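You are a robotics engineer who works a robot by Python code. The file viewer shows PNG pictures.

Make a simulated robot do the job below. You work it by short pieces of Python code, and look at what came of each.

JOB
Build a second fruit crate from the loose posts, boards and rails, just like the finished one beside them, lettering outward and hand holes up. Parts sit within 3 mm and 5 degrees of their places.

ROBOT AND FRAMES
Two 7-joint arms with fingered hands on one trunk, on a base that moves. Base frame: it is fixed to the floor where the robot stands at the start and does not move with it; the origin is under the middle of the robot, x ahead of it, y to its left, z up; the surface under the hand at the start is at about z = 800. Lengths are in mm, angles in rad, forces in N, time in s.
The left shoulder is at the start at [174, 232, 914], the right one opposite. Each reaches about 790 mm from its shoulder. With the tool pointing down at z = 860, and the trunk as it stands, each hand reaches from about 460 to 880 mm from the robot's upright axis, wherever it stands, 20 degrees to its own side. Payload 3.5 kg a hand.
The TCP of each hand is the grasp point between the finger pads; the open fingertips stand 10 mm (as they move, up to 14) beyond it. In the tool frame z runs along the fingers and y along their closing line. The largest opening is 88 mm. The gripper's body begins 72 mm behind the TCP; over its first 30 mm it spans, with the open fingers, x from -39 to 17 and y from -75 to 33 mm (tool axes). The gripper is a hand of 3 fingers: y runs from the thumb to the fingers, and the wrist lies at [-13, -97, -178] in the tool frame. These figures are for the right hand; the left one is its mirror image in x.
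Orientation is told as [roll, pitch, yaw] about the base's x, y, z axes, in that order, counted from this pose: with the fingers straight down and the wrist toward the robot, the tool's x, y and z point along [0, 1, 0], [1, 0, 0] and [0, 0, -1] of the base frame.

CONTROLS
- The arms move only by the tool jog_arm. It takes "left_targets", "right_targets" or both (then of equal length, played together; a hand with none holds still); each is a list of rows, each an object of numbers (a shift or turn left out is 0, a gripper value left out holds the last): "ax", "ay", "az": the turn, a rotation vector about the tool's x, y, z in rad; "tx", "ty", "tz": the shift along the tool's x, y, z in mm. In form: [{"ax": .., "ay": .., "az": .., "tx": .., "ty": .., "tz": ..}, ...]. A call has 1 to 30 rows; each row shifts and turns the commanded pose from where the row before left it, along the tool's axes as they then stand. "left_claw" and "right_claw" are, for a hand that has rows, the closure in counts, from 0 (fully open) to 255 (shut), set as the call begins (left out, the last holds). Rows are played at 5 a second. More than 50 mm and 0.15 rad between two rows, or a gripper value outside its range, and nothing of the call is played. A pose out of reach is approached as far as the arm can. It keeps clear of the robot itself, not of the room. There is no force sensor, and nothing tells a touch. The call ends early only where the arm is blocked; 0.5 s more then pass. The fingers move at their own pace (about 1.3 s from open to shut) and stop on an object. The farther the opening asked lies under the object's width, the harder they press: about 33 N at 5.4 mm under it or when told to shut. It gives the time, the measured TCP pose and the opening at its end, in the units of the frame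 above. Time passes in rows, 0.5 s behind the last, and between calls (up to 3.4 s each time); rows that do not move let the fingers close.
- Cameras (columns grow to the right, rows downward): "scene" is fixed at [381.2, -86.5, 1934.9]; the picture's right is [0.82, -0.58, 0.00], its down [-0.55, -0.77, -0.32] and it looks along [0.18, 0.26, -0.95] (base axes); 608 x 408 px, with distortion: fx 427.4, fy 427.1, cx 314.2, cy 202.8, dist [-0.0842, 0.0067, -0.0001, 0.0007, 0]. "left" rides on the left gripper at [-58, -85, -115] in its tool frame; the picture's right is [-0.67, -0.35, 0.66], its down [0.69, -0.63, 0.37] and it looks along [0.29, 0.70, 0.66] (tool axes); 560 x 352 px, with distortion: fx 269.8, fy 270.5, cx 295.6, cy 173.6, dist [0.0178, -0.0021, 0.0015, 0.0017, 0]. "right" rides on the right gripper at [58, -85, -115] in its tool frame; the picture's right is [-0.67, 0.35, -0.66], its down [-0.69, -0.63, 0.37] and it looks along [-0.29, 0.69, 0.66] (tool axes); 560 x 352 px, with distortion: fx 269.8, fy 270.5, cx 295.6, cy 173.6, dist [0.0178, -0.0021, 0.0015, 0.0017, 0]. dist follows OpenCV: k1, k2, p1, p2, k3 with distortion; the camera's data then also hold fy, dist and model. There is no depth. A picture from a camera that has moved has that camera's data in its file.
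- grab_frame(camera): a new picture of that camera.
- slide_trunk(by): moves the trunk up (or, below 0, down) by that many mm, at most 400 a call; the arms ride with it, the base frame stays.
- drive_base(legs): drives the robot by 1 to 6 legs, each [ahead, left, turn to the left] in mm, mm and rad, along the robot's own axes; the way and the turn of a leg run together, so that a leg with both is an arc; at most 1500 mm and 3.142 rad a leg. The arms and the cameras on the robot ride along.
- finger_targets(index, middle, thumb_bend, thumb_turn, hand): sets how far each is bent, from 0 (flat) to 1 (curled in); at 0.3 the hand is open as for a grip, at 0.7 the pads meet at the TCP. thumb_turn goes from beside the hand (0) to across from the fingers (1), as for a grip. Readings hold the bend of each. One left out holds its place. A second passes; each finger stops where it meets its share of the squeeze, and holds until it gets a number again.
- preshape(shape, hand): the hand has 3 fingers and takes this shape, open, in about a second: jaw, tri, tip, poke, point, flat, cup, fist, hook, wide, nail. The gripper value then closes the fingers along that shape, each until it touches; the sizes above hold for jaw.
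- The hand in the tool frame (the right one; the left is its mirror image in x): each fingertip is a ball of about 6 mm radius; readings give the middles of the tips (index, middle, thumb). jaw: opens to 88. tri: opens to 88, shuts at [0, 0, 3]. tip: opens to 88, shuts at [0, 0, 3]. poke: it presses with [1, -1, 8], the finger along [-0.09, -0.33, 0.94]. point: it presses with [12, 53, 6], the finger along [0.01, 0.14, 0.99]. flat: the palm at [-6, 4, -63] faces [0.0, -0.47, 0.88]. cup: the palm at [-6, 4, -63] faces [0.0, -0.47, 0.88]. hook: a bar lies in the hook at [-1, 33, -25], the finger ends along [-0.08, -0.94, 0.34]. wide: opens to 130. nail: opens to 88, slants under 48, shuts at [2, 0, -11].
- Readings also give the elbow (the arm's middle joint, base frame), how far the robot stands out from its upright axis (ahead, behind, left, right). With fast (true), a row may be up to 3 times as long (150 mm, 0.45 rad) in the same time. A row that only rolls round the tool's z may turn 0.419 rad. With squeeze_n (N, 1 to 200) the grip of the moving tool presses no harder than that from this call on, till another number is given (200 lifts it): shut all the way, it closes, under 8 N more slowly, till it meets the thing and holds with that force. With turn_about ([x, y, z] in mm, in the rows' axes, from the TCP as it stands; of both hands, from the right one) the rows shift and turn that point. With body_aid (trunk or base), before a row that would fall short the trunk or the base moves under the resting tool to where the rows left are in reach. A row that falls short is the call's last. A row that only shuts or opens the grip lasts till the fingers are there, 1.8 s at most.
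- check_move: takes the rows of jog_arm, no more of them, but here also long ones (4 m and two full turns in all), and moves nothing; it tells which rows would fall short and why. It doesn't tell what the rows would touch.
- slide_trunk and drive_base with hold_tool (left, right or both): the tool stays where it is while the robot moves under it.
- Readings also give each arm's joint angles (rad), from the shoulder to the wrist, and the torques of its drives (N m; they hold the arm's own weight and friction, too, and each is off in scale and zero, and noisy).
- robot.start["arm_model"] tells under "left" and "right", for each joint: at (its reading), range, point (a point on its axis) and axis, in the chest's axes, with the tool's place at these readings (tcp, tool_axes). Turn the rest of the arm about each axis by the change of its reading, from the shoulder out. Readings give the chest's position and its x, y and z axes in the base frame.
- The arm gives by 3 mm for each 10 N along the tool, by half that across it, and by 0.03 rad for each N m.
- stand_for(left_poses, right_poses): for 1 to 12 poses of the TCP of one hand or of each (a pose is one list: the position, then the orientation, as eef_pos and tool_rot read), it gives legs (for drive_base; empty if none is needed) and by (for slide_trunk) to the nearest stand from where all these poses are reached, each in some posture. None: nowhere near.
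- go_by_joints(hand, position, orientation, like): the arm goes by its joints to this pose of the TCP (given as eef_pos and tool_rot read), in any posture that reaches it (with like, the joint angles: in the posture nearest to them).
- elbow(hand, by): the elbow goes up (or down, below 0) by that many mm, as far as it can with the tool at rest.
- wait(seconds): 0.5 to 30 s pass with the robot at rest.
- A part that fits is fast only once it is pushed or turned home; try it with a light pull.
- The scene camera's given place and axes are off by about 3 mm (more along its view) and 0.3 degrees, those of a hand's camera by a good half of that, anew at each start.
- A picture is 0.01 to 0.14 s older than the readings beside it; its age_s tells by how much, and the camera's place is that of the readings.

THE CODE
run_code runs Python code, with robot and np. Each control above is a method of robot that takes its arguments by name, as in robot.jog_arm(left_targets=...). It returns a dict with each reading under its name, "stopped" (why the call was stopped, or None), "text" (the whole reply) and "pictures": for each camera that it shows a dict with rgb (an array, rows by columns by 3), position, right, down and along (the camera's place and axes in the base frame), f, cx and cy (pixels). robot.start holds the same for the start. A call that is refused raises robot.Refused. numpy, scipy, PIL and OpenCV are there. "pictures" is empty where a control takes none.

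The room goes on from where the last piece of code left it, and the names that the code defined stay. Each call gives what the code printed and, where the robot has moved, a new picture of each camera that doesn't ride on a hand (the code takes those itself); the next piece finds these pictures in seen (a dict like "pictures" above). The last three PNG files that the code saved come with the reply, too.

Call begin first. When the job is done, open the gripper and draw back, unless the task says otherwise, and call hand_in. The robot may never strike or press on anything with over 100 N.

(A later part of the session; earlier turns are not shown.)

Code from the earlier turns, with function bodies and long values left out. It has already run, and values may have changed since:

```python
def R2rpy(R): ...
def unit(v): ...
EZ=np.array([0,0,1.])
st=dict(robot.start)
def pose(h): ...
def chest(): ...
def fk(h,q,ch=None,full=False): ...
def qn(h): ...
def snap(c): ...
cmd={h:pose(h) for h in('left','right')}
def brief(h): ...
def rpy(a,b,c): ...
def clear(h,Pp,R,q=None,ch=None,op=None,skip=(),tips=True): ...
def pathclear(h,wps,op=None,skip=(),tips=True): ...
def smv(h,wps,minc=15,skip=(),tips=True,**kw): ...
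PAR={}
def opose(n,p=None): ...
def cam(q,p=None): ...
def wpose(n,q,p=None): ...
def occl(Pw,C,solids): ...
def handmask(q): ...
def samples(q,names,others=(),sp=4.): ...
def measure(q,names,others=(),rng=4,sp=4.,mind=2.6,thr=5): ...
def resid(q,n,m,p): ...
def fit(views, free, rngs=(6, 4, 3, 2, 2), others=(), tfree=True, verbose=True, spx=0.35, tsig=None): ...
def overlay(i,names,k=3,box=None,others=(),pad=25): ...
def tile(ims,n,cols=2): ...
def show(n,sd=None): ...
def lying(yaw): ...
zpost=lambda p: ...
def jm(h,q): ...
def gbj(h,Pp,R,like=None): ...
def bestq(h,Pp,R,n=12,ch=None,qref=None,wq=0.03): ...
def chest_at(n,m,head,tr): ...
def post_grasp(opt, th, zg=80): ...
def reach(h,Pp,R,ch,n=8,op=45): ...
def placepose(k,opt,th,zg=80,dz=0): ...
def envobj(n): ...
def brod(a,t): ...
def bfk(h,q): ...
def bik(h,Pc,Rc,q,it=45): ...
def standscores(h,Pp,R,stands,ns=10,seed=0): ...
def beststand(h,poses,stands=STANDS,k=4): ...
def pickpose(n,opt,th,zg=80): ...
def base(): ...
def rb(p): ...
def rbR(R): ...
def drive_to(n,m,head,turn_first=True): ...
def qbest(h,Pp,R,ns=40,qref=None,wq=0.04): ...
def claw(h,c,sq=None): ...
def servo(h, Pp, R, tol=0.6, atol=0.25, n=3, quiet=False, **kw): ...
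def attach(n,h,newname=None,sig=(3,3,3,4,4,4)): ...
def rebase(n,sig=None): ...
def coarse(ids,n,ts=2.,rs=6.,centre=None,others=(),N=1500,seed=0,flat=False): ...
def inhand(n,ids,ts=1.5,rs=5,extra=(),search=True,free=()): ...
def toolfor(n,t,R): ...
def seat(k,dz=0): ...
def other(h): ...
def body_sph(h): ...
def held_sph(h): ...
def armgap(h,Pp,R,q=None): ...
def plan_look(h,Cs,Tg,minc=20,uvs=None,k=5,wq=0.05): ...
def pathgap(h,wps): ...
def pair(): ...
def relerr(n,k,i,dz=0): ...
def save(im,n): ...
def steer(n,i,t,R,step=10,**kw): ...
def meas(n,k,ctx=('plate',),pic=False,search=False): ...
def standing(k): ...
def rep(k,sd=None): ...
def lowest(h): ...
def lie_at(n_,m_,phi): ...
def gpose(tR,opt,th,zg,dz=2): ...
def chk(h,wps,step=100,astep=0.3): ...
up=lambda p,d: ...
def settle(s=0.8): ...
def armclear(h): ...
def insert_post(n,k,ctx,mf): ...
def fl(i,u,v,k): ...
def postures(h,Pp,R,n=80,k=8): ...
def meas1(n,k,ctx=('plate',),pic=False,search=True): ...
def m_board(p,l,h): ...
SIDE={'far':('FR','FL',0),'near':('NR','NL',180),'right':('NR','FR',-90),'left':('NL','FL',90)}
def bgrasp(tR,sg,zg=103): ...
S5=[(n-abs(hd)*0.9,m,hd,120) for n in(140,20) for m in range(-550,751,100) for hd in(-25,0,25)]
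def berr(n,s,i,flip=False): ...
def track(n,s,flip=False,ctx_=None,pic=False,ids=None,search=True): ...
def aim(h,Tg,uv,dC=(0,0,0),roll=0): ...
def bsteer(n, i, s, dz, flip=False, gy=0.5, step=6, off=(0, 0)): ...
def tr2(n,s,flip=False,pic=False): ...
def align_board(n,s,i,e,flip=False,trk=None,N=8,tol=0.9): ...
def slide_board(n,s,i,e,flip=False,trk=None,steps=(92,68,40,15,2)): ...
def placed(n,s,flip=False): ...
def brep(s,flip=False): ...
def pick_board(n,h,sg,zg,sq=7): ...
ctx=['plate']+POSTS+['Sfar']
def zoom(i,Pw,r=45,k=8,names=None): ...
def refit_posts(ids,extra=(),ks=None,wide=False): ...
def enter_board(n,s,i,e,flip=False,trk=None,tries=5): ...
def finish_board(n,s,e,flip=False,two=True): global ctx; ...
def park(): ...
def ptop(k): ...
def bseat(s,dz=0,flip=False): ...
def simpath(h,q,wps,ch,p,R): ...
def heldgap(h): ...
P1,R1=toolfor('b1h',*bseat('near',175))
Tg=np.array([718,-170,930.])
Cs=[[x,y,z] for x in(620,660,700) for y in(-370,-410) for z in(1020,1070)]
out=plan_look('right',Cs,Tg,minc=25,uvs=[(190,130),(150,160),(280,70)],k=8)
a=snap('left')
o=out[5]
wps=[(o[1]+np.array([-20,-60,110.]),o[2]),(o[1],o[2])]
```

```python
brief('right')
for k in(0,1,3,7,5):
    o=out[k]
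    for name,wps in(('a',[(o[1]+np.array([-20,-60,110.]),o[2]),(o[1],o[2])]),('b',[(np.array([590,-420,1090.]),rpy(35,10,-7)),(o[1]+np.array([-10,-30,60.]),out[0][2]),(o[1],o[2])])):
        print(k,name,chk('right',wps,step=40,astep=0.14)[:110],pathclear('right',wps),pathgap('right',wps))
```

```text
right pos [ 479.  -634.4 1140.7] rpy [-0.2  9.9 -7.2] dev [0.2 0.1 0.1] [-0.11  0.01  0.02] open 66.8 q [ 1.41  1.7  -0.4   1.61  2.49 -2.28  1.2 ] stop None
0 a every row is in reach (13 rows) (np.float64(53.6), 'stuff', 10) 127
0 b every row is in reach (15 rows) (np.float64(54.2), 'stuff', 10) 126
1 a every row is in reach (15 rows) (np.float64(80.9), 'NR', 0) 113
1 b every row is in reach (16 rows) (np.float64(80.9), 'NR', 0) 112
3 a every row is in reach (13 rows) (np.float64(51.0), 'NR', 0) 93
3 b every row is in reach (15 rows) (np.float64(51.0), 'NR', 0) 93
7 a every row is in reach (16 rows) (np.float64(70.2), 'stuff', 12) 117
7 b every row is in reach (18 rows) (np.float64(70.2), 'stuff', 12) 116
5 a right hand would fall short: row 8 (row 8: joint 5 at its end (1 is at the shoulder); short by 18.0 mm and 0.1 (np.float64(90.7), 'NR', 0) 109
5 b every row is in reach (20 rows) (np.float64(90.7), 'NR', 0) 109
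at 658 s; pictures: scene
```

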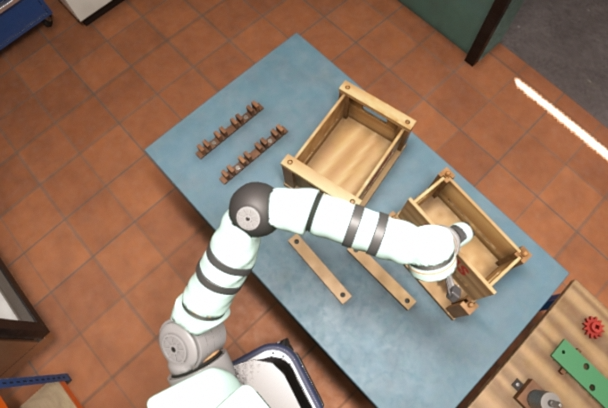

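```python
o=out[1]
smv('right',[(o[1]+np.array([-20,-60,110.]),o[2])],step=35,astep=0.13,minc=25);print(armclear('right'))
smv('right',[(o[1]+np.array([-8,-20,40.]),o[2])],step=35,astep=0.13,minc=25);print(armclear('right'))
if armclear('right')[0]>70: smv('right',[(o[1],o[2])],step=35,astep=0.13,minc=25)
settle(.7);print(armclear('right'))
ids=list(pair());rebase('b1h',(2,2,2,2,2,2));refit_posts(ids,extra=['b1h'])
i,e=tr2('b1h','near',pic=True)
```

```text
right pos [ 594.2 -364.1 1069.7] rpy [83.  50.1  3.3] dev [ 0.3 -1.4  0.6] [-0.19 -0.25  0.26] open 66.8 q [ 1.22  1.21 -0.53  1.65  2.54 -1.38  1.96] stop None
(184, 'stuff', 12)
right pos [ 608.7 -322.1  997.9] rpy [83.  50.1  3.3] dev [ 2.8  0.6 -1.2] [-0.19 -0.25  0.26] open 66.8 q [ 1.17  1.1  -0.6   1.7   2.35 -1.23  1.92] stop None
(118, 'stuff', 12)
right pos [ 615.4 -301.   958.1] rpy [83.1 50.1  3.5] dev [ 1.5  1.7 -1. ] [-0.16 -0.25  0.39] open 66.8 q [ 1.13  1.02 -0.64  1.68  2.24 -1.16  1.88] stop None
(89, 'stuff', 12)
213/b1h:n254 m0.08 213/plate:n104 m0.14 213/NR:n74 m0.13 213/FR:n24 m0.18 213/NL:n64 m0.19 213/Sfar:n58 m0.18 213/Sright:n11 m0.05 213/Sleft:n7 m0.23 214/b1h:n75 m0.10 214/plate:n130 m0.07 214/NR:n88 m0.10 214/FL:n63 m0.19 214/NL:n84 m0.20 214/Sfar:n54 m0.14 214/Sright:n67 m0.12 214/Sleft:n20 m0.12
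NR base off [-0.7   0.32  0.45] top off [-0.62  0.18  0.45] rot [ 0.07  0.04 -0.3 ]
FR base off [0.26 0.05 0.4 ] top off [0.21 0.11 0.4 ] rot [-0.03 -0.02  0.05]
FL base off [ 0.46 -0.27  0.16] top off [ 0.52 -0.7   0.16] rot [0.2  0.03 0.82]
NL base off [-0.44 -0.44  0.17] top off [-0.07 -0.35  0.17] rot [-0.04  0.18 -0.41]
[215, 216] t=664.6 n 256 res 0.08 in hand [  0.2  -4.2 102.1] [ 2.72  0.63 -0.9 ] 2.4 | corners (across, along, up) [  5.21  -1.46 174.74] [  3.46  -1.47 176.04] rot [ 0.3  -1.72  0.4 ]
at 665 s; pictures: scene, s215.png
```

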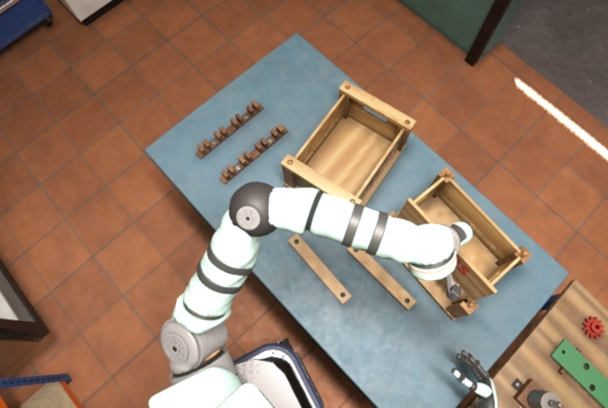

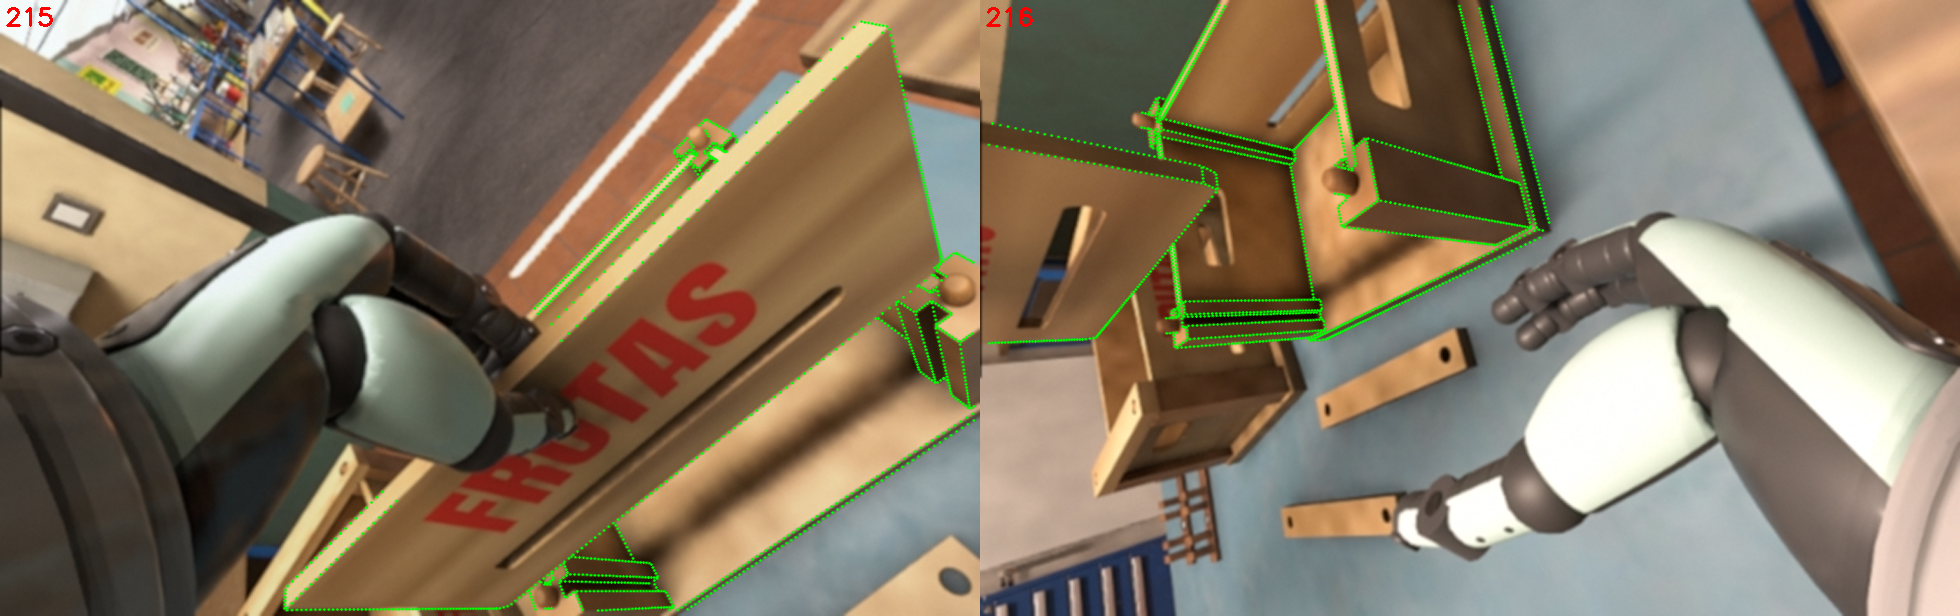

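```python
bsteer('b1h',i,'near',150,gy=0.7);settle(.6);i,e=tr2('b1h','near')
bsteer('b1h',i,'near',141,gy=0.6);settle(.6);i,e=tr2('b1h','near',pic=True)
print(armclear('left'),armgap('left',*pose('left'),qn('left')),qn('left'))
```

```text
[217, 218] t=667.2 n 253 res 0.06 in hand [  0.2  -4.4 102.1] [ 2.81  0.67 -0.85] 2.4 | corners (across, along, up) [ -0.79   0.74 150.63] [ -0.19   0.74 150.85] rot [ 0.05 -0.55 -0.14]
[219, 220] t=668.6 n 260 res 0.07 in hand [  1.7  -4.2 102. ] [ 2.67  1.44 -0.89] 2.6 | corners (across, along, up) [  0.13  -1.   142.69] [ -1.27  -1.04 138.97] rot [-0.86  0.02  0.32]
(262, 'NL', 12) 211.01824083086484 [ 2.41  1.01 -1.87  1.56 -1.98  1.36 -2.29]
at 669 s; pictures: scene, s219.png
```

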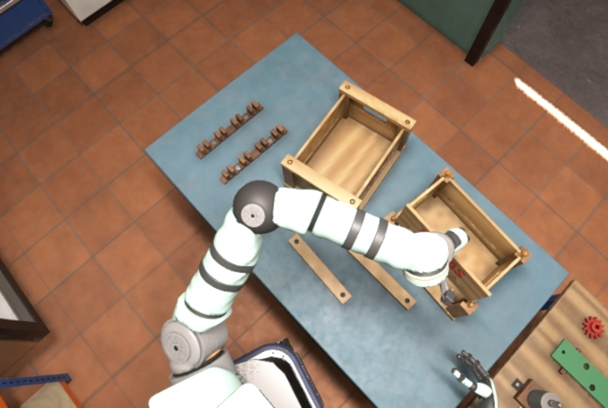

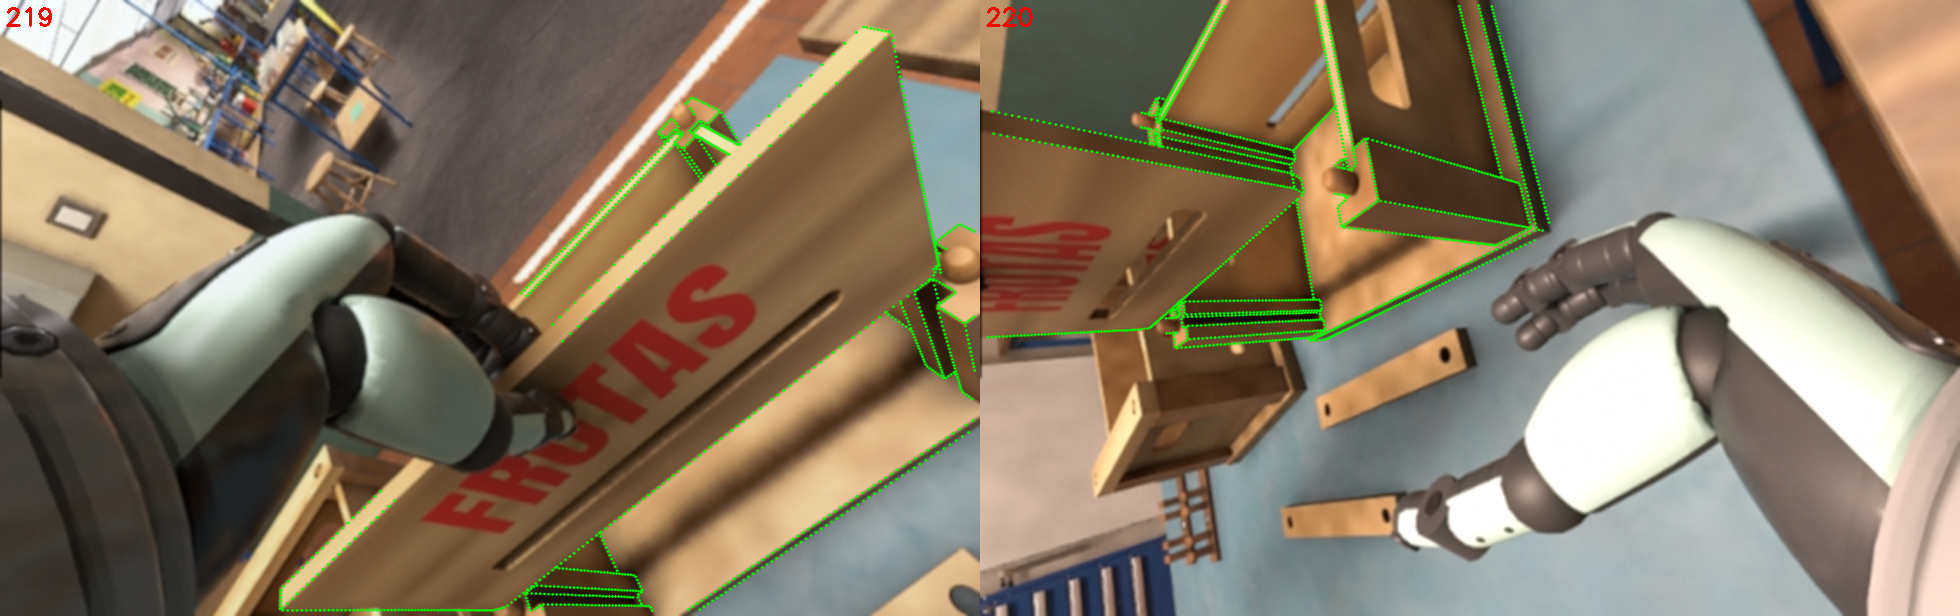

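```python
i,e,ok=enter_board('b1h','near',i,e,tries=2);print(ok)
i,e=tr2('b1h','near',pic=True)
```

```text
[221, 222] t=670.0 n 255 res 0.08 in hand [  1.8  -4.2 102. ] [ 2.63  1.48 -0.88] 2.6 | corners (across, along, up) [ -0.18   0.14 129.13] [  0.63   0.13 127.92] rot [-0.28  0.03 -0.19]
[223, 224] t=671.2 n 255 res 0.09 in hand [  1.9  -4.  102.1] [ 2.57  1.51 -0.85] 2.6 | corners (across, along, up) [ -0.1   -0.28 122.4 ] [ -1.07  -0.29 123.67] rot [0.29 0.07 0.22]
[225, 226] t=672.3 n 252 res 0.06 in hand [  1.9  -4.3 102.1] [ 2.73  1.58 -0.91] 2.6 | corners (across, along, up) [  0.44   0.1  128.94] [  0.84   0.1  128.66] rot [-0.06  0.03 -0.09]
[227, 228] t=673.4 n 253 res 0.08 in hand [  1.8  -4.3 102. ] [ 2.68  1.43 -0.88] 2.6 | corners (across, along, up) [ -0.41  -0.21 122.46] [  0.06  -0.21 122.53] rot [ 0.02  0.06 -0.11]
[229, 230] t=674.5 n 254 res 0.07 in hand [  1.9  -4.3 102. ] [ 2.7   1.52 -0.89] 2.6 | corners (across, along, up) [ -0.35   0.35 114.41] [  0.05   0.35 114.27] rot [-0.03  0.04 -0.09]
True
[231, 232] t=674.5 n 254 res 0.07 in hand [  1.9  -4.3 102. ] [ 2.7   1.52 -0.89] 2.6 | corners (across, along, up) [ -0.34   0.37 114.42] [  0.06   0.37 114.27] rot [-0.04  0.04 -0.09]
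at 675 s; pictures: scene, s231.png
```

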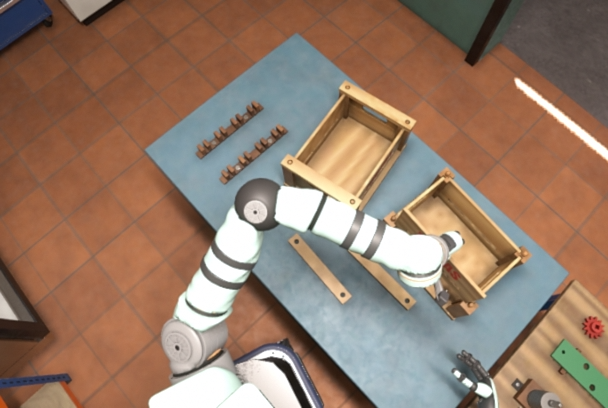

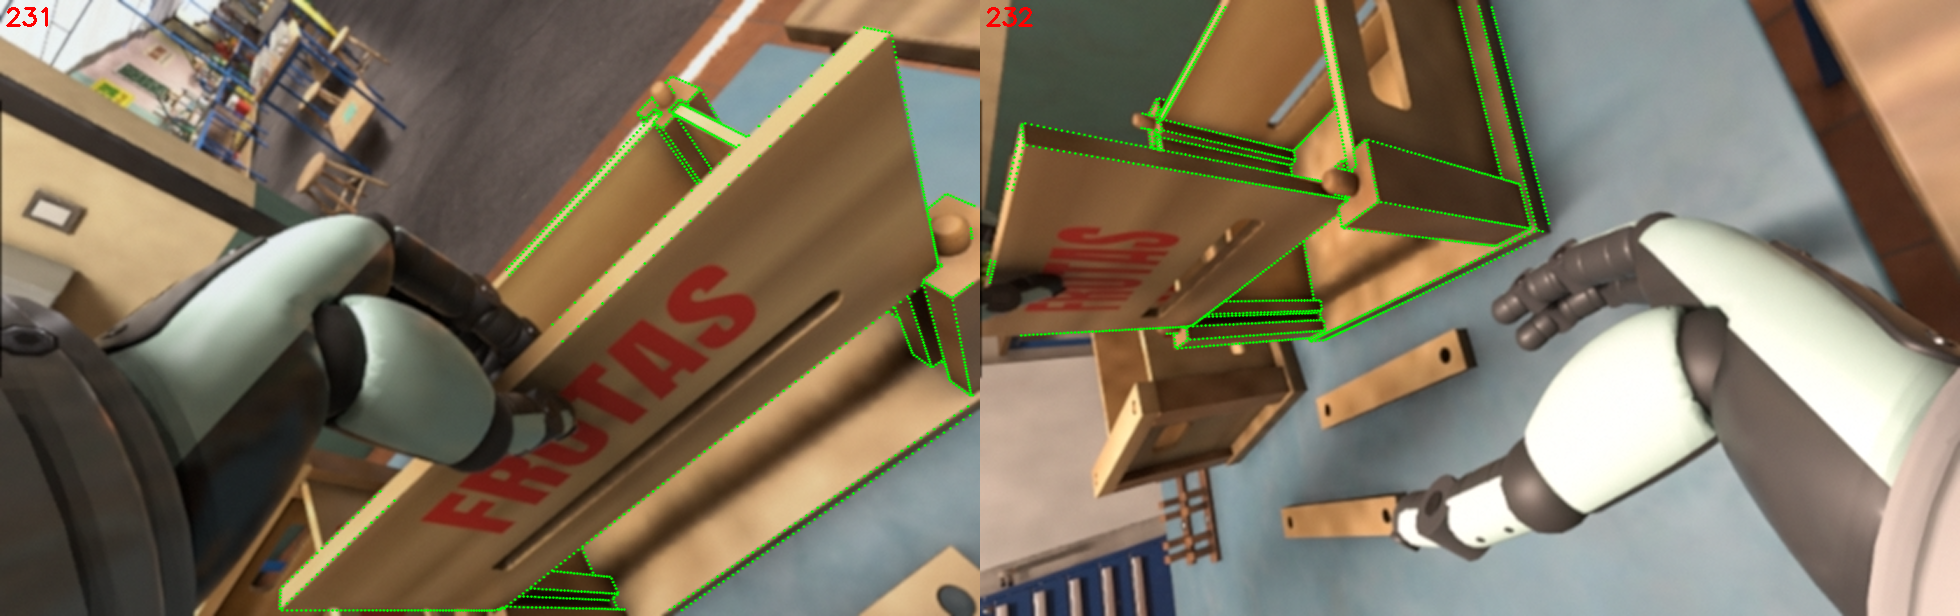

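```python
i,e,ok=slide_board('b1h','near',i,e,steps=(104,88,62,32));print(ok,armclear('left'),armgap('left',*pose('left'),qn('left')))
i,e=tr2('b1h','near',pic=True)
```

```text
[233, 234] t=675.9 n 248 res 0.09 in hand [  1.5  -3.6 102. ] [ 2.22  1.4  -0.64] 2.8 | corners (across, along, up) [ -1.     0.36 103.18] [  0.51   0.35 103.6 ] rot [ 0.1   0.51 -0.35]
[235, 236] t=677.2 n 240 res 0.08 in hand [  0.9  -4.2 102. ] [ 2.57  1.03 -0.13] 2.8 | corners (across, along, up) [-0.95  0.43 87.54] [ 0.57  0.42 89.27] rot [ 0.4   0.11 -0.35]
[237, 238] t=679.0 n 191 res 0.14 in hand [  1.7  -3.1 102.3] [1.85 1.59 0.29] 1.9 | corners (across, along, up) [-1.    0.18 62.06] [ 0.26  0.17 60.93] rot [-0.26  0.45 -0.29]
[239, 240] t=680.7 n 203 res 0.07 in hand [  1.9  -4.1 102. ] [2.4  1.8  0.01] 3.4 | corners (across, along, up) [ 0.83 -0.54 33.34] [ 0.84 -0.54 31.9 ] rot [-0.33 -0.5  -0.  ]
True (167, 'NL', 12) 147.30047357075148
[241, 242] t=680.7 n 204 res 0.07 in hand [  1.9  -4.1 102. ] [2.4  1.8  0.01] 3.4 | corners (across, along, up) [ 0.81 -0.53 33.33] [ 0.84 -0.54 31.9 ] rot [-0.33 -0.5  -0.  ]
at 681 s; pictures: scene, s241.png
```

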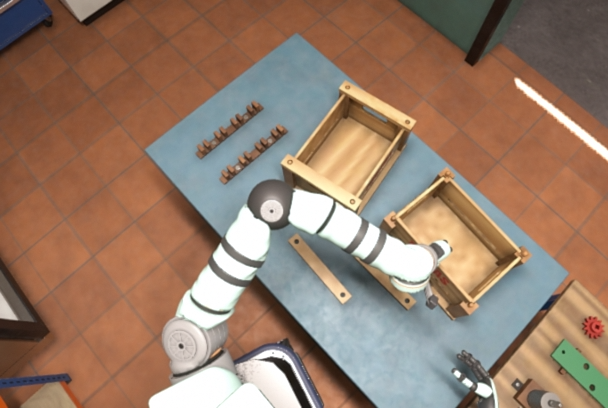

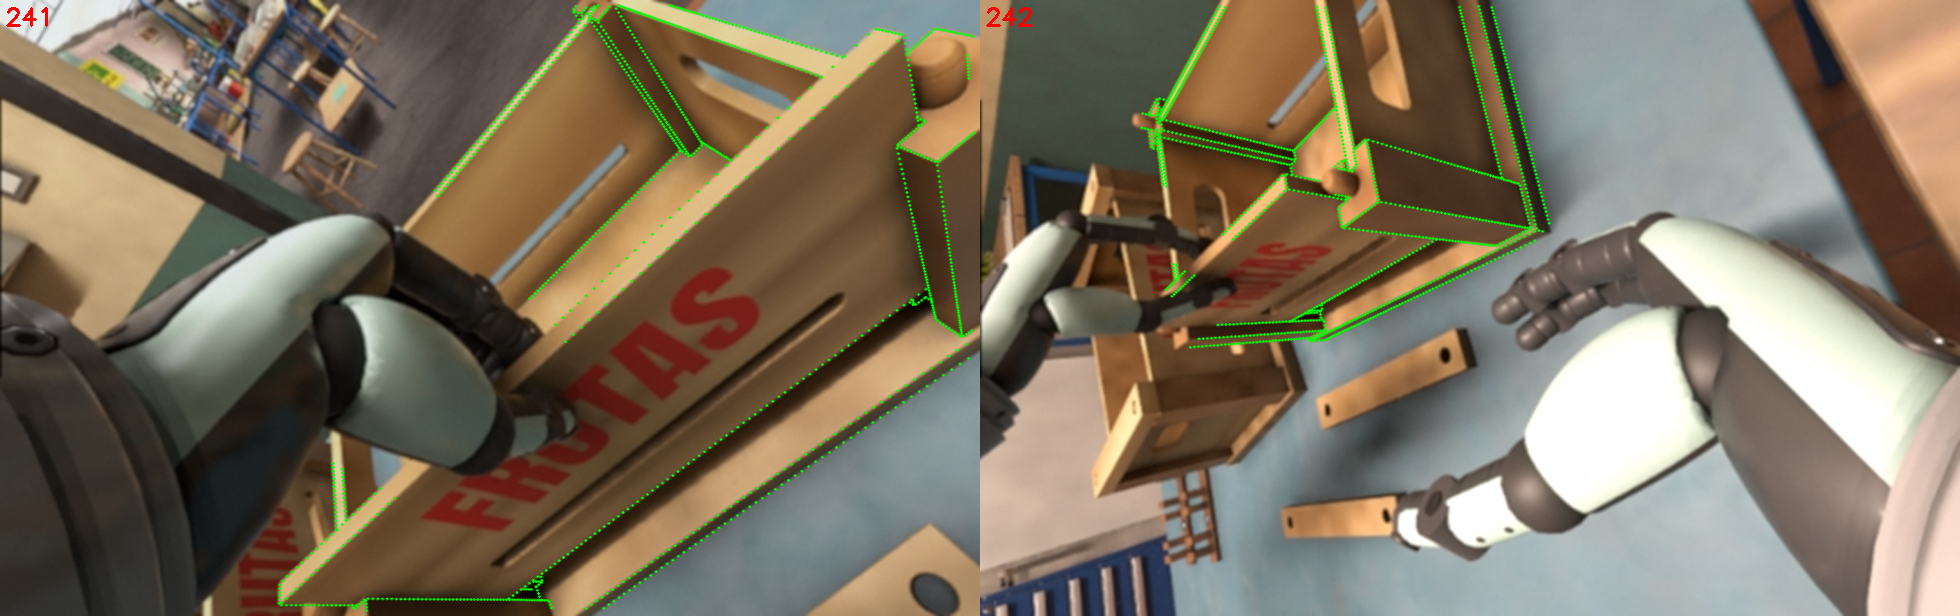

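```python
finish_board('b1h','near',e)
```

```text
left pos [714.8 -89.4 920.1] rpy [-1.3 -1.8  3.3] dev [0.1 0.4 1.4] [-0.3   0.13 -0.29] open 3.5 q [ 2.17  0.98 -1.91  1.71 -2.22  1.18 -1.92] stop None
left opening 29.0 [[-6.3, 20.8, 3.7], [9.1, 20.7, 3.4], [0.2, -22.0, 2.7]] [0.56, 0.56, 0.57, 1.0] None
left pos [714.2 -89.3 974.2] rpy [-1.3 -1.7  3.4] dev [-0.5  0.5  0.5] [-0.31  0.24 -0.23] open 29.0 q [ 2.26  1.01 -1.89  1.68 -2.12  1.24 -2.06] stop None
243/Snear:n169 m0.03 243/plate:n117 m0.07 243/NR:n103 m0.20 243/FR:n48 m0.52 243/NL:n54 m0.36 243/Sfar:n86 m0.18 243/Sright:n105 m0.13 243/Sleft:n19 m0.09 244/Snear:n71 m0.04 244/plate:n129 m0.06 244/NR:n87 m0.11 244/FL:n64 m0.14 244/NL:n61 m0.20 244/Sfar:n55 m0.14 244/Sright:n69 m0.12 244/Sleft:n9 m0.17
Snear top corners off [array([1.01, 0.67, 0.37]), array([ 0.45,  0.66, -0.13])] rot [-0.12 -0.05  0.13]
at 687 s; pictures: scene, s243.png
```

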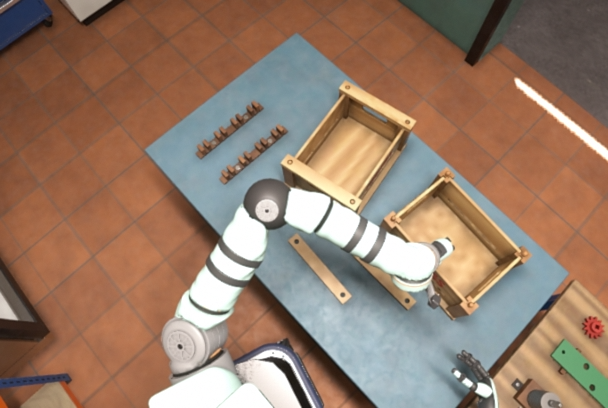

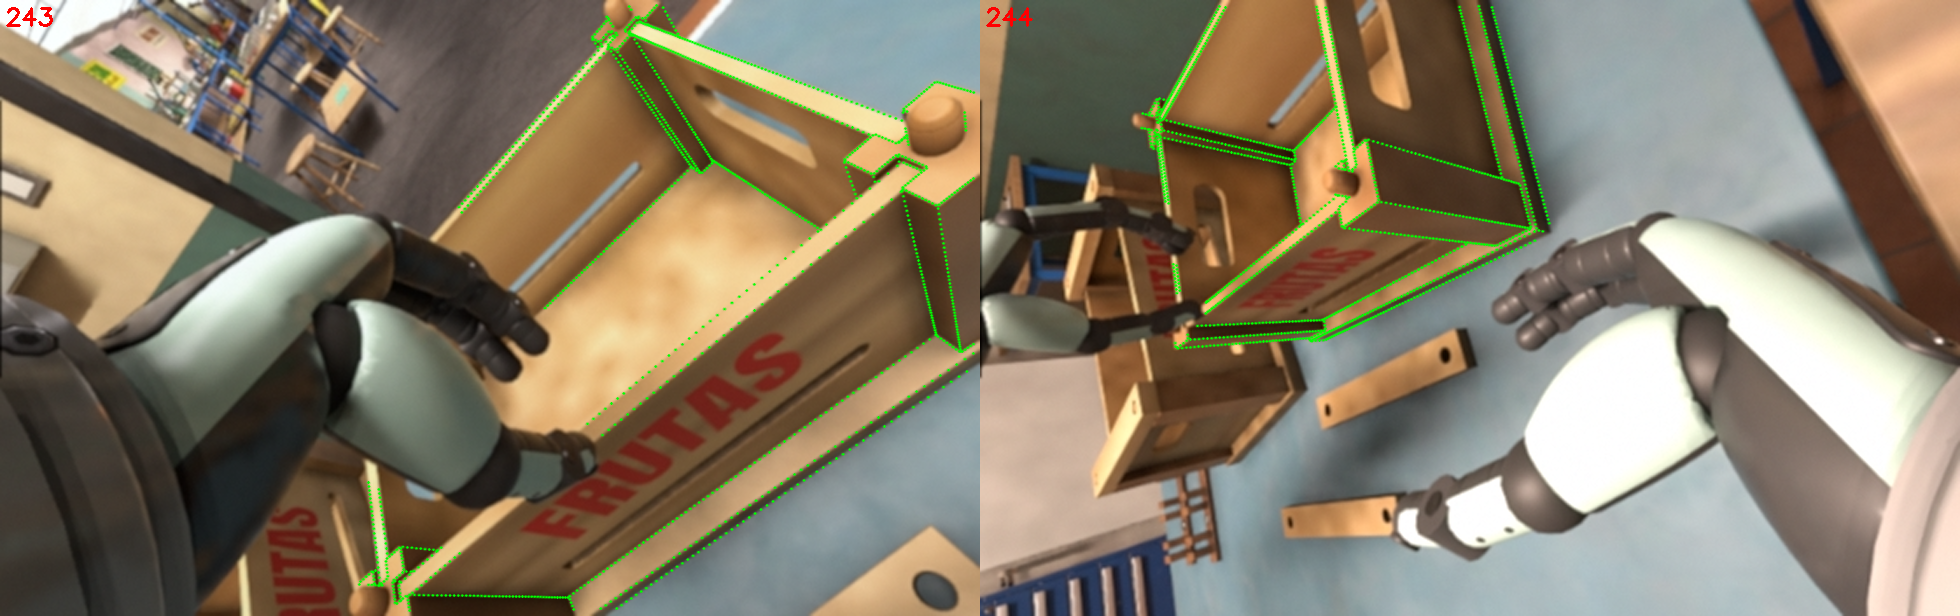

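```python
smv('left',[(cmd['left'][0]+np.array([-30,0,60.]),rpy(0,0,5))],step=25,minc=10);settle(.5)
def rseat(s,dz=0,flip=False):
    a,b,_=SIDE[s];pa,pb=[opose(k)[0]+opose(k)[1][:,2]*PAR['pL'] for k in(a,b)]
    pa2,pb2=[opose(k)[0]+opose(k)[1][:,2]*(PAR['pL']+10) for k in(a,b)]
    x=pb2-pa2;x[2]=0;x=unit(x)*(-1 if flip else 1);c=(pa2+pb2)/2;c[2]=(pa[2]+pb[2])/2
    return c+EZ*dz,np.c_[x,np.cross(EZ,x),EZ]
def rgrasp(tR,sg,zg=10.5):
    t,R=tR;y=sg*R[:,1];z=-R[:,2];return t+R[:,2]*zg,np.c_[np.cross(y,z),y,z]
for s in('right','left'):
    for sg in(1,-1):
        g=rgrasp(rseat(s),sg);print(s,g[0].round(0),np.degrees(R2rpy(g[1])).round(0))
        for h in('left','right'): print('   ',h,beststand(h,[g,up(g,60)],stands=S5,k=5))
for n in('r1','r2'):
    for sg in(1,-1):
        g=rgrasp(opose(n),sg);print(n,g[0].round(0),np.degrees(R2rpy(g[1])).round(0))
        for h in('left','right'): print('   ',h,beststand(h,[g,up(g,180)],stands=S5,k=5))
```

```text
left pos [ 683.8  -89.4 1032.1] rpy [-0.2  0.2  5. ] dev [-0.9  0.4 -1.6] [-0.19  0.21  0.04] open 29.4 q [ 2.4   1.03 -1.87  1.69 -2.01  1.4  -2.17] stop None
right [ 816. -217.  948.] [ 0.  0. 93.]
    left [(0.6, (140.0, -550, 0)), (0.5, (140.0, -450, 0)), (0.45, (117.5, -450, -25)), (0.41, (117.5, -550, -25)), (0.33, (117.5, -250, -25))]
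    right [(0.88, (117.5, -150, 25)), (0.78, (117.5, -50, 25)), (0.62, (140.0, -250, 0)), (0.53, (140.0, -150, 0)), (0.5, (117.5, -550, 25))]
right [ 816. -217.  948.] [  0.   0. -87.]
    left [(0.99, (117.5, -450, -25)), (0.7, (117.5, -550, -25)), (0.7, (117.5, -350, -25)), (0.54, (117.5, -150, -25)), (0.48, (140.0, -450, 0))]
    right [(0.56, (140.0, 50, 0)), (0.54, (140.0, 150, 0)), (0.52, (117.5, -50, 25)), (0.51, (117.5, 150, 25)), (0.48, (117.5, 50, 25))]
left [800.  48. 948.] [ 0.  0. 93.]
    left [(0.6, (140.0, -350, 0)), (0.59, (140.0, -450, 0)), (0.57, (117.5, -550, -25)), (0.57, (117.5, -350, -25)), (0.5, (117.5, -250, -25))]
    right [(0.81, (117.5, 150, 25)), (0.74, (117.5, -50, 25)), (0.64, (117.5, -150, 25)), (0.51, (117.5, 250, 25)), (0.49, (117.5, 50, 25))]
left [800.  48. 948.] [  0.   0. -87.]
    left [(0.77, (117.5, -50, -25)), (0.75, (117.5, -250, -25)), (0.67, (117.5, -150, -25)), (0.6, (117.5, 50, -25)), (0.5, (117.5, -350, -25))]
    right [(0.65, (117.5, 350, 25)), (0.57, (117.5, 450, 25)), (0.52, (140.0, 250, 0)), (0.52, (117.5, 150, 25)), (0.46, (140.0, 350, 0))]
r1 [506.  67. 811.] [   0.    0. -175.]
    left [(-1.0, (117.5, -550, -25)), (-1.0, (140.0, -550, 0)), (-1.0, (117.5, -550, 25)), (-1.0, (117.5, -450, -25)), (-1.0, (140.0, -450, 0))]
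    right [(-1.0, (117.5, -550, -25)), (-1.0, (140.0, -550, 0)), (-1.0, (117.5, -550, 25)), (-1.0, (117.5, -450, -25)), (-1.0, (140.0, -450, 0))]
r1 [506.  67. 811.] [0. 0. 5.]
    left [(1.03, (-2.5, -450, 25)), (0.88, (-2.5, -350, 25)), (0.84, (-2.5, -150, 25)), (0.71, (20.0, -550, 0)), (0.7, (117.5, -550, 25))]
    right [(1.05, (-2.5, 450, -25)), (0.91, (20.0, 550, 0)), (0.84, (-2.5, 150, -25)), (0.84, (117.5, 550, -25)), (0.81, (-2.5, 550, -25))]
r2 [627. -43. 811.] [   0.    0. -172.]
    left [(-1.0, (117.5, -550, -25)), (-1.0, (140.0, -550, 0)), (-1.0, (117.5, -550, 25)), (-1.0, (117.5, -450, -25)), (-1.0, (140.0, -450, 0))]
    right [(-1.0, (117.5, -550, -25)), (-1.0, (140.0, -550, 0)), (-1.0, (117.5, -550, 25)), (-1.0, (117.5, -450, -25)), (-1.0, (140.0, -450, 0))]
r2 [627. -43. 811.] [0. 0. 8.]
    left [(0.79, (-2.5, -350, 25)), (0.75, (-2.5, -450, 25)), (0.74, (117.5, -250, 25)), (0.72, (117.5, -350, 25)), (0.7, (117.5, -550, 25))]
    right [(0.83, (20.0, 250, 0)), (0.82, (117.5, 250, -25)), (0.78, (-2.5, 150, -25)), (0.77, (-2.5, -350, 25)), (0.71, (20.0, 450, 0))]
at 689 s; pictures: scene
```

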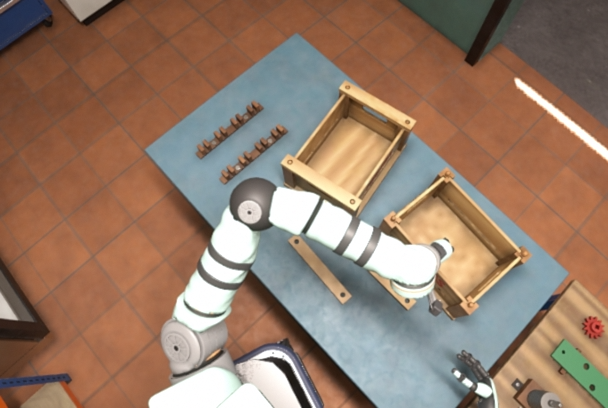

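```python
o=out[1]
smv('right',[(o[1]+np.array([-20,-60,110.]),o[2]),(rb([480,-300,1140]),rbR(rpy(0,10,20)))],step=35,astep=0.13,minc=25)
def sc_branch(h,g,s,sign):
    ch=chest_at(*s) if s else chest();sc,q=standscores(h,*g,[ch]*50,1);m=(q[:,5]*sign>0)&(sc>0)
    if not m.any(): return -1,None
    j=sc[m].argmax();return round(sc[m][j],2),q[m][j].round(2),fk(h,q[m][j],ch,True)[2][3].round(0)
for s in [None,(112,-380,-25,120),(112,-300,-25,120),(112,-150,-25,120),(30,-300,0,120),(30,-400,0,120),(30,-200,0,120)]:
    print(s)
    for nm,g in (('r1',rgrasp(opose('r1'),-1)),('r2',rgrasp(opose('r2'),-1)),('R',rgrasp(rseat('right'),-1)),('L',rgrasp(rseat('left'),-1))):
        print('   ',nm,sc_branch('left',g,s,-1))
```

```text
right pos [ 502.  -507.  1140.3] rpy [-0.1 10.2 12.8] dev [-0.8  1.4  0.3] [-0.15  0.17  0.02] open 66.8 q [ 1.65  1.45 -0.5   1.75  2.62 -2.37  1.33] stop None
None
    r1 (np.float64(0.05), array([-0.79,  2.35,  0.63,  2.46,  0.94, -1.14,  2.38]), array([ 357.,  272., 1188.]))
    r2 (np.float64(0.47), array([ 1.04,  0.89, -0.77,  2.04,  1.27, -2.08,  2.04]), array([430., 220., 933.]))
    R (-1, None)
    L (-1, None)
(112, -380, -25, 120)
    r1 (np.float64(0.1), array([ 1.88,  0.92,  2.23,  2.41, -0.33, -2.06, -1.91]), array([ 617.,  -78., 1117.]))
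    r2 (np.float64(0.08), array([-0.49,  1.21,  0.54,  2.43,  1.17, -1.46,  1.46]), array([311., 143., 989.]))
    R (np.float64(0.47), array([ 1.14,  1.09, -0.26,  1.32,  2.36, -2.02, -0.15]), array([ 587.,  -12., 1003.]))
    L (np.float64(0.31), array([ 1.96,  1.01,  2.25,  0.69, -0.71, -2.52, -1.33]), array([ 606.,  -60., 1139.]))
(112, -300, -25, 120)
    r1 (-1, None)
    r2 (np.float64(0.04), array([-0.5 ,  1.94,  0.31,  2.47,  1.01, -1.24,  2.17]), array([ 433.,  179., 1142.]))
    R (np.float64(0.54), array([ 1.36,  1.06, -0.6 ,  1.27,  2.31, -1.76, -0.21]), array([ 598.,   33., 1033.]))
    L (np.float64(0.38), array([ 2.08,  0.75,  2.19,  1.  , -0.75, -2.4 , -1.46]), array([ 609.,  -60., 1159.]))
(112, -150, -25, 120)
    r1 (-1, None)
    r2 (-1, None)
    R (np.float64(0.58), array([ 1.69,  0.73, -0.96,  0.88,  2.26, -1.55, -0.29]), array([ 603.,   57., 1070.]))
    L (np.float64(0.45), array([ 2.12,  0.36,  2.11,  1.2 , -0.55, -2.35, -1.34]), array([ 579.,  -28., 1151.]))
(30, -300, 0, 120)
    r1 (np.float64(0.28), array([ 0.42,  0.75,  0.04,  2.23,  1.28, -1.99,  1.11]), array([183., 163., 835.]))
    r2 (np.float64(0.65), array([ 1.06,  0.86, -0.72,  1.86,  1.18, -1.75,  1.53]), array([330., 155., 932.]))
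    R (-1, None)
    L (-1, None)
(30, -400, 0, 120)
    r1 (np.float64(0.45), array([ 0.18,  1.48, -0.06,  2.06,  1.35, -1.1 ,  0.92]), array([ 136.,  158., 1016.]))
    r2 (np.float64(0.66), array([ 0.83,  0.97, -0.43,  1.86,  1.21, -1.64,  1.22]), array([286.,  92., 919.]))
    R (-1, None)
    L (-1, None)
(30, -200, 0, 120)
    r1 (np.float64(0.24), array([ 0.6 ,  0.57, -0.23,  2.28,  1.2 , -2.25,  1.42]), array([226., 212., 815.]))
    r2 (np.float64(0.76), array([ 1.25,  0.65, -0.91,  1.75,  1.17, -1.85,  1.75]), array([370., 190., 941.]))
    R (-1, None)
    L (-1, None)
at 693 s; pictures: scene
```

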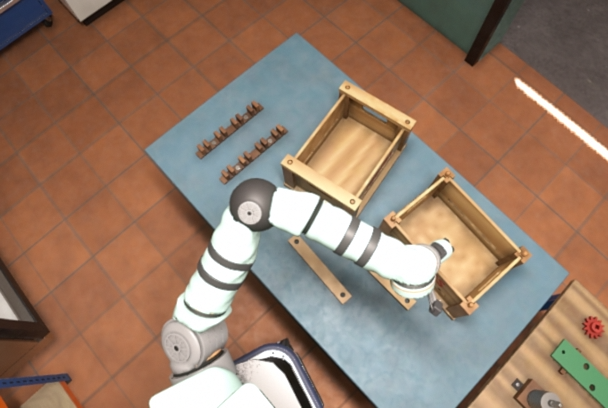

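```python
Pk,Rk=rb([560,330,1130]),rbR(rpy(0,0,0))
smv('left',[(cmd['left'][0]+np.array([-20,30,90.]),rpy(0,0,5))],step=30,minc=10)
sc,q=qbest('left',Pk,Rk,qref=np.array([1.74,1.51,-0.86,1.69,2.09,-1.85,1.21]),wq=0.2);print(sc,q)
q0=qn('left');w=1e9
for s in np.linspace(0,1,11):
    qq=q0+(q-q0)*s;p,R=fk('left',qq,None,True)[:2];c=clear('left',p,R,qq);w=min(w,c[0],armgap('left',p,R,qq));print(p.round(0),c[:2],round(armgap('left',p,R,qq)))
for s in [(-40,-250,0,120),(-60,-200,0,120),(-60,-300,0,120),(0,-250,0,120),(-20,-300,15,120),(-40,-200,0,120)]:
    print(s)
    for nm,g in (('r1',rgrasp(opose('r1'),-1)),('r2',rgrasp(opose('r2'),-1))):
        print('   ',nm,sc_branch('left',g,s,-1))
```

```text
left pos [ 665.2  -58.3 1123.2] rpy [-0.3  0.2  5. ] dev [ 0.5  1.5 -0.5] [-0.31  0.2   0.04] open 29.4 q [ 2.58  1.13 -1.88  1.63 -1.91  1.56 -2.42] stop None
0.7473271646885875 [ 1.6   1.4  -0.55  1.63  2.12 -2.11  1.29]
[ 661.  -58. 1126.] (np.float64(179.2), 'Snear') 332
[ 639. -150. 1142.] (np.float64(189.7), 'NR') 315
[ 621. -212. 1209.] (np.float64(240.8), 'NR') 270
[ 628. -221. 1300.] (np.float64(264.7), 'crate') 274
[ 665. -177. 1375.] (np.float64(246.8), 'crate') 339
[ 719. -100. 1399.] (np.float64(230.3), 'crate') 399
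[ 764.  -21. 1368.] (np.float64(215.4), 'crate') 441
[ 781.   39. 1300.] (np.float64(202.5), 'crate') 463
[ 763.   73. 1225.] (np.float64(191.7), 'crate') 487
[ 718.   92. 1165.] (np.float64(183.3), 'crate') 490
[ 661.  107. 1130.] (np.float64(162.1), 'crate') 499
(-40, -250, 0, 120)
    r1 (np.float64(0.51), array([ 0.68,  0.69, -0.17,  2.  ,  1.17, -1.95,  1.15]), array([183., 180., 847.]))
    r2 (np.float64(1.03), array([ 1.29,  0.69, -0.87,  1.49,  1.14, -1.59,  1.43]), array([310., 139., 957.]))
(-60, -200, 0, 120)
    r1 (np.float64(0.59), array([ 0.84,  0.73, -0.4 ,  1.92,  1.15, -1.89,  1.3 ]), array([194., 226., 875.]))
    r2 (np.float64(1.0), array([ 1.63,  0.66, -1.36,  1.3 ,  1.29, -1.3 ,  1.55]), array([ 321.,  148., 1034.]))
(-60, -300, 0, 120)
    r1 (np.float64(0.63), array([ 0.67,  0.64,  0.01,  1.88,  1.17, -1.93,  0.92]), array([168., 119., 838.]))
    r2 (np.float64(1.09), array([ 1.29,  0.78, -0.88,  1.42,  1.18, -1.46,  1.29]), array([287., 110., 969.]))
(0, -250, 0, 120)
    r1 (np.float64(0.36), array([ 0.57,  0.49, -0.01,  2.16,  1.17, -2.18,  1.12]), array([199., 143., 804.]))
    r2 (np.float64(0.83), array([ 1.22,  0.75, -0.86,  1.69,  1.16, -1.7 ,  1.56]), array([334., 163., 948.]))
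(-20, -300, 15, 120)
    r1 (np.float64(0.71), array([ 0.94,  0.68, -0.47,  1.8 ,  1.19, -1.72,  1.02]), array([158., 167., 884.]))
    r2 (np.float64(0.97), array([ 1.76,  0.56, -1.55,  1.27,  1.37, -1.07,  1.36]), array([ 293.,  103., 1060.]))
(-40, -200, 0, 120)
    r1 (np.float64(0.51), array([ 0.76,  0.62, -0.28,  2.  ,  1.13, -2.03,  1.28]), array([200., 207., 844.]))
    r2 (np.float64(1.05), array([ 1.48,  0.65, -1.13,  1.42,  1.2 , -1.5 ,  1.57]), array([329., 162., 996.]))
at 694 s; pictures: scene
```

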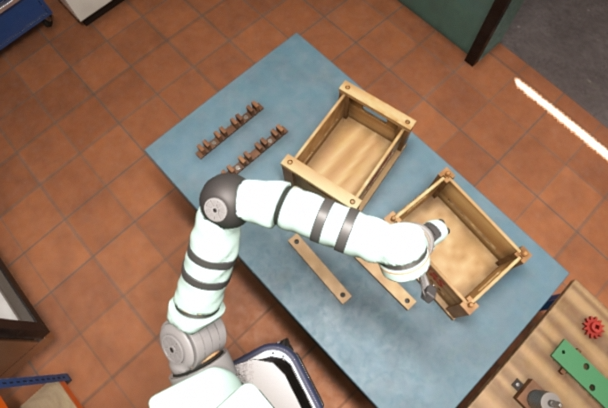

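```python
gbj('left',Pk,Rk,like=q);settle(.5)
drive_to(5,-270,0)
g=rgrasp(opose('r2'),-1)
wps=[up(g,250),up(g,170)];print(chk('left',wps),pathclear('left',wps))
claw('left',85)
smv('left',wps,step=30,minc=20);settle(.6);print(armclear('left'))
a=snap('left');i0=a['id'];save(overlay(i0,['r1','r2']+ctx,2),'l%d'%i0)
```

```text
left pos [ 661.6  107.1 1131.3] rpy [-0.1 -0.2 -7.4] dev [0.3 0.6 1.3] [-0.14 -0.21 -0.23] open 29.5 q [ 1.66  1.45 -0.62  1.65  2.14 -2.06  1.28] stop None
base n,m,head 6.5 -269.0 0.1 chest [95.9, -263.3, 1056.2] out [612.0, 252.0, 549.0, 553.0]
every row is in reach (4 rows) (np.float64(64.7), 'Snear', 0)
left opening 59.1 [[-5.5, 35.3, 4.3], [9.1, 34.9, 3.1], [-1.1, -36.0, 3.2]] [0.43, 0.43, 0.44, 0.99] None
left pos [625.9 -42.6 978.8] rpy [0.  0.  8.4] dev [-0.9  0.  -1.7] [0.   0.   0.16] open 59.3 q [ 1.61  0.98 -0.89  1.77  1.67 -1.91  1.67] stop None
(189, 'crate', 7)
at 708 s; pictures: scene, l245.png
```

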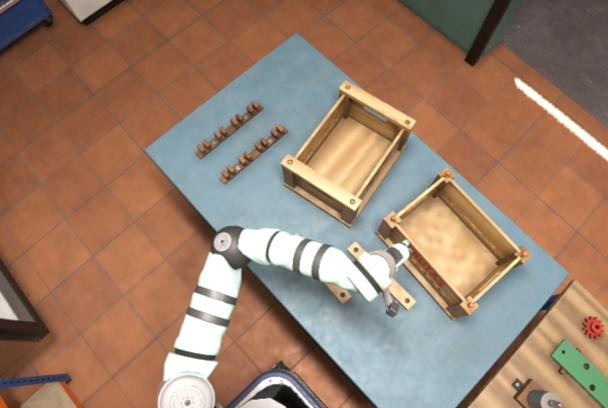

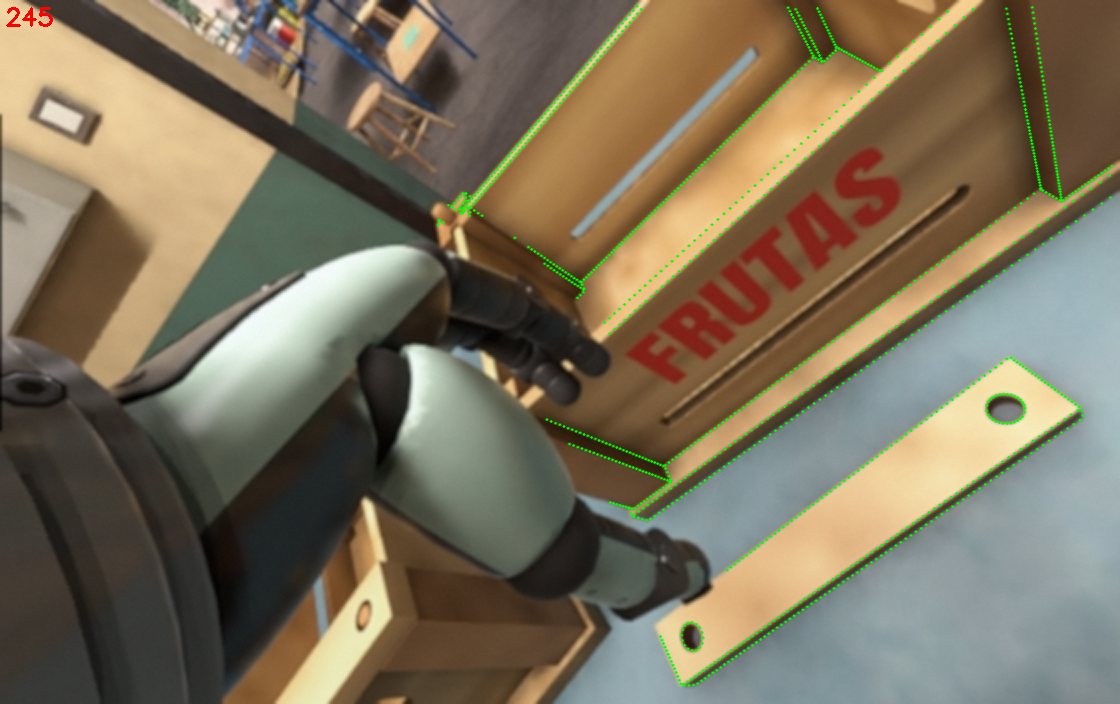

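```python
claw('left',108)
print(pathclear('left',[g],skip=('table','r2')))
smv('left',[up(g,60)],step=20,minc=12);settle(.6);print(armclear('left'))
a=snap('left');i1=a['id']
rebase('r2',(3,3,.3,.2,.2,2))
sd=fit([(i0,['r2']+ctx),(i1,['r2']+ctx)],['r2'],rngs=(4,3,2,2));show('r2',sd)
save(overlay(i1,['r2']+ctx,2),'l%d'%i1)
```

```text
left opening 49.4 [[-5.1, 30.8, 5.0], [9.1, 30.8, 2.7], [0.4, -29.9, 3.1]] [0.47, 0.47, 0.47, 1.0] None
(np.float64(19.0), 'plate', 3)
left pos [626.3 -42.9 869.9] rpy [0.  0.  8.4] dev [-0.5 -0.3 -0.6] [0.   0.   0.16] open 50.5 q [ 1.38  0.93 -0.92  1.81  1.38 -1.74  1.65] stop None
(140, 'crate', 10)
245/r2:n205 m0.05 245/plate:n143 m0.06 245/NR:n46 m0.12 245/FR:n13 m0.52 245/FL:n19 m0.27 245/NL:n33 m0.18 245/Sfar:n60 m0.15 245/Sright:n8 m0.13 245/Snear:n144 m0.07 246/r2:n229 m0.05 246/plate:n118 m0.11 246/NR:n6 m0.14 246/FL:n44 m0.21 246/NL:n1 m0.78 246/Sleft:n34 m0.11 246/Snear:n123 m0.17
r2 t [626.73 -42.81 800.35] x [-0.144, 0.99, 0.002] z [-0.0, -0.002, 1.0] yaw 98.27 d [-0.09 -0.2   0.34  0.12 -0.01  0.  ] sd [0.09 0.11 0.14 0.11 0.16 0.05]
at 711 s; pictures: scene, l246.png
```

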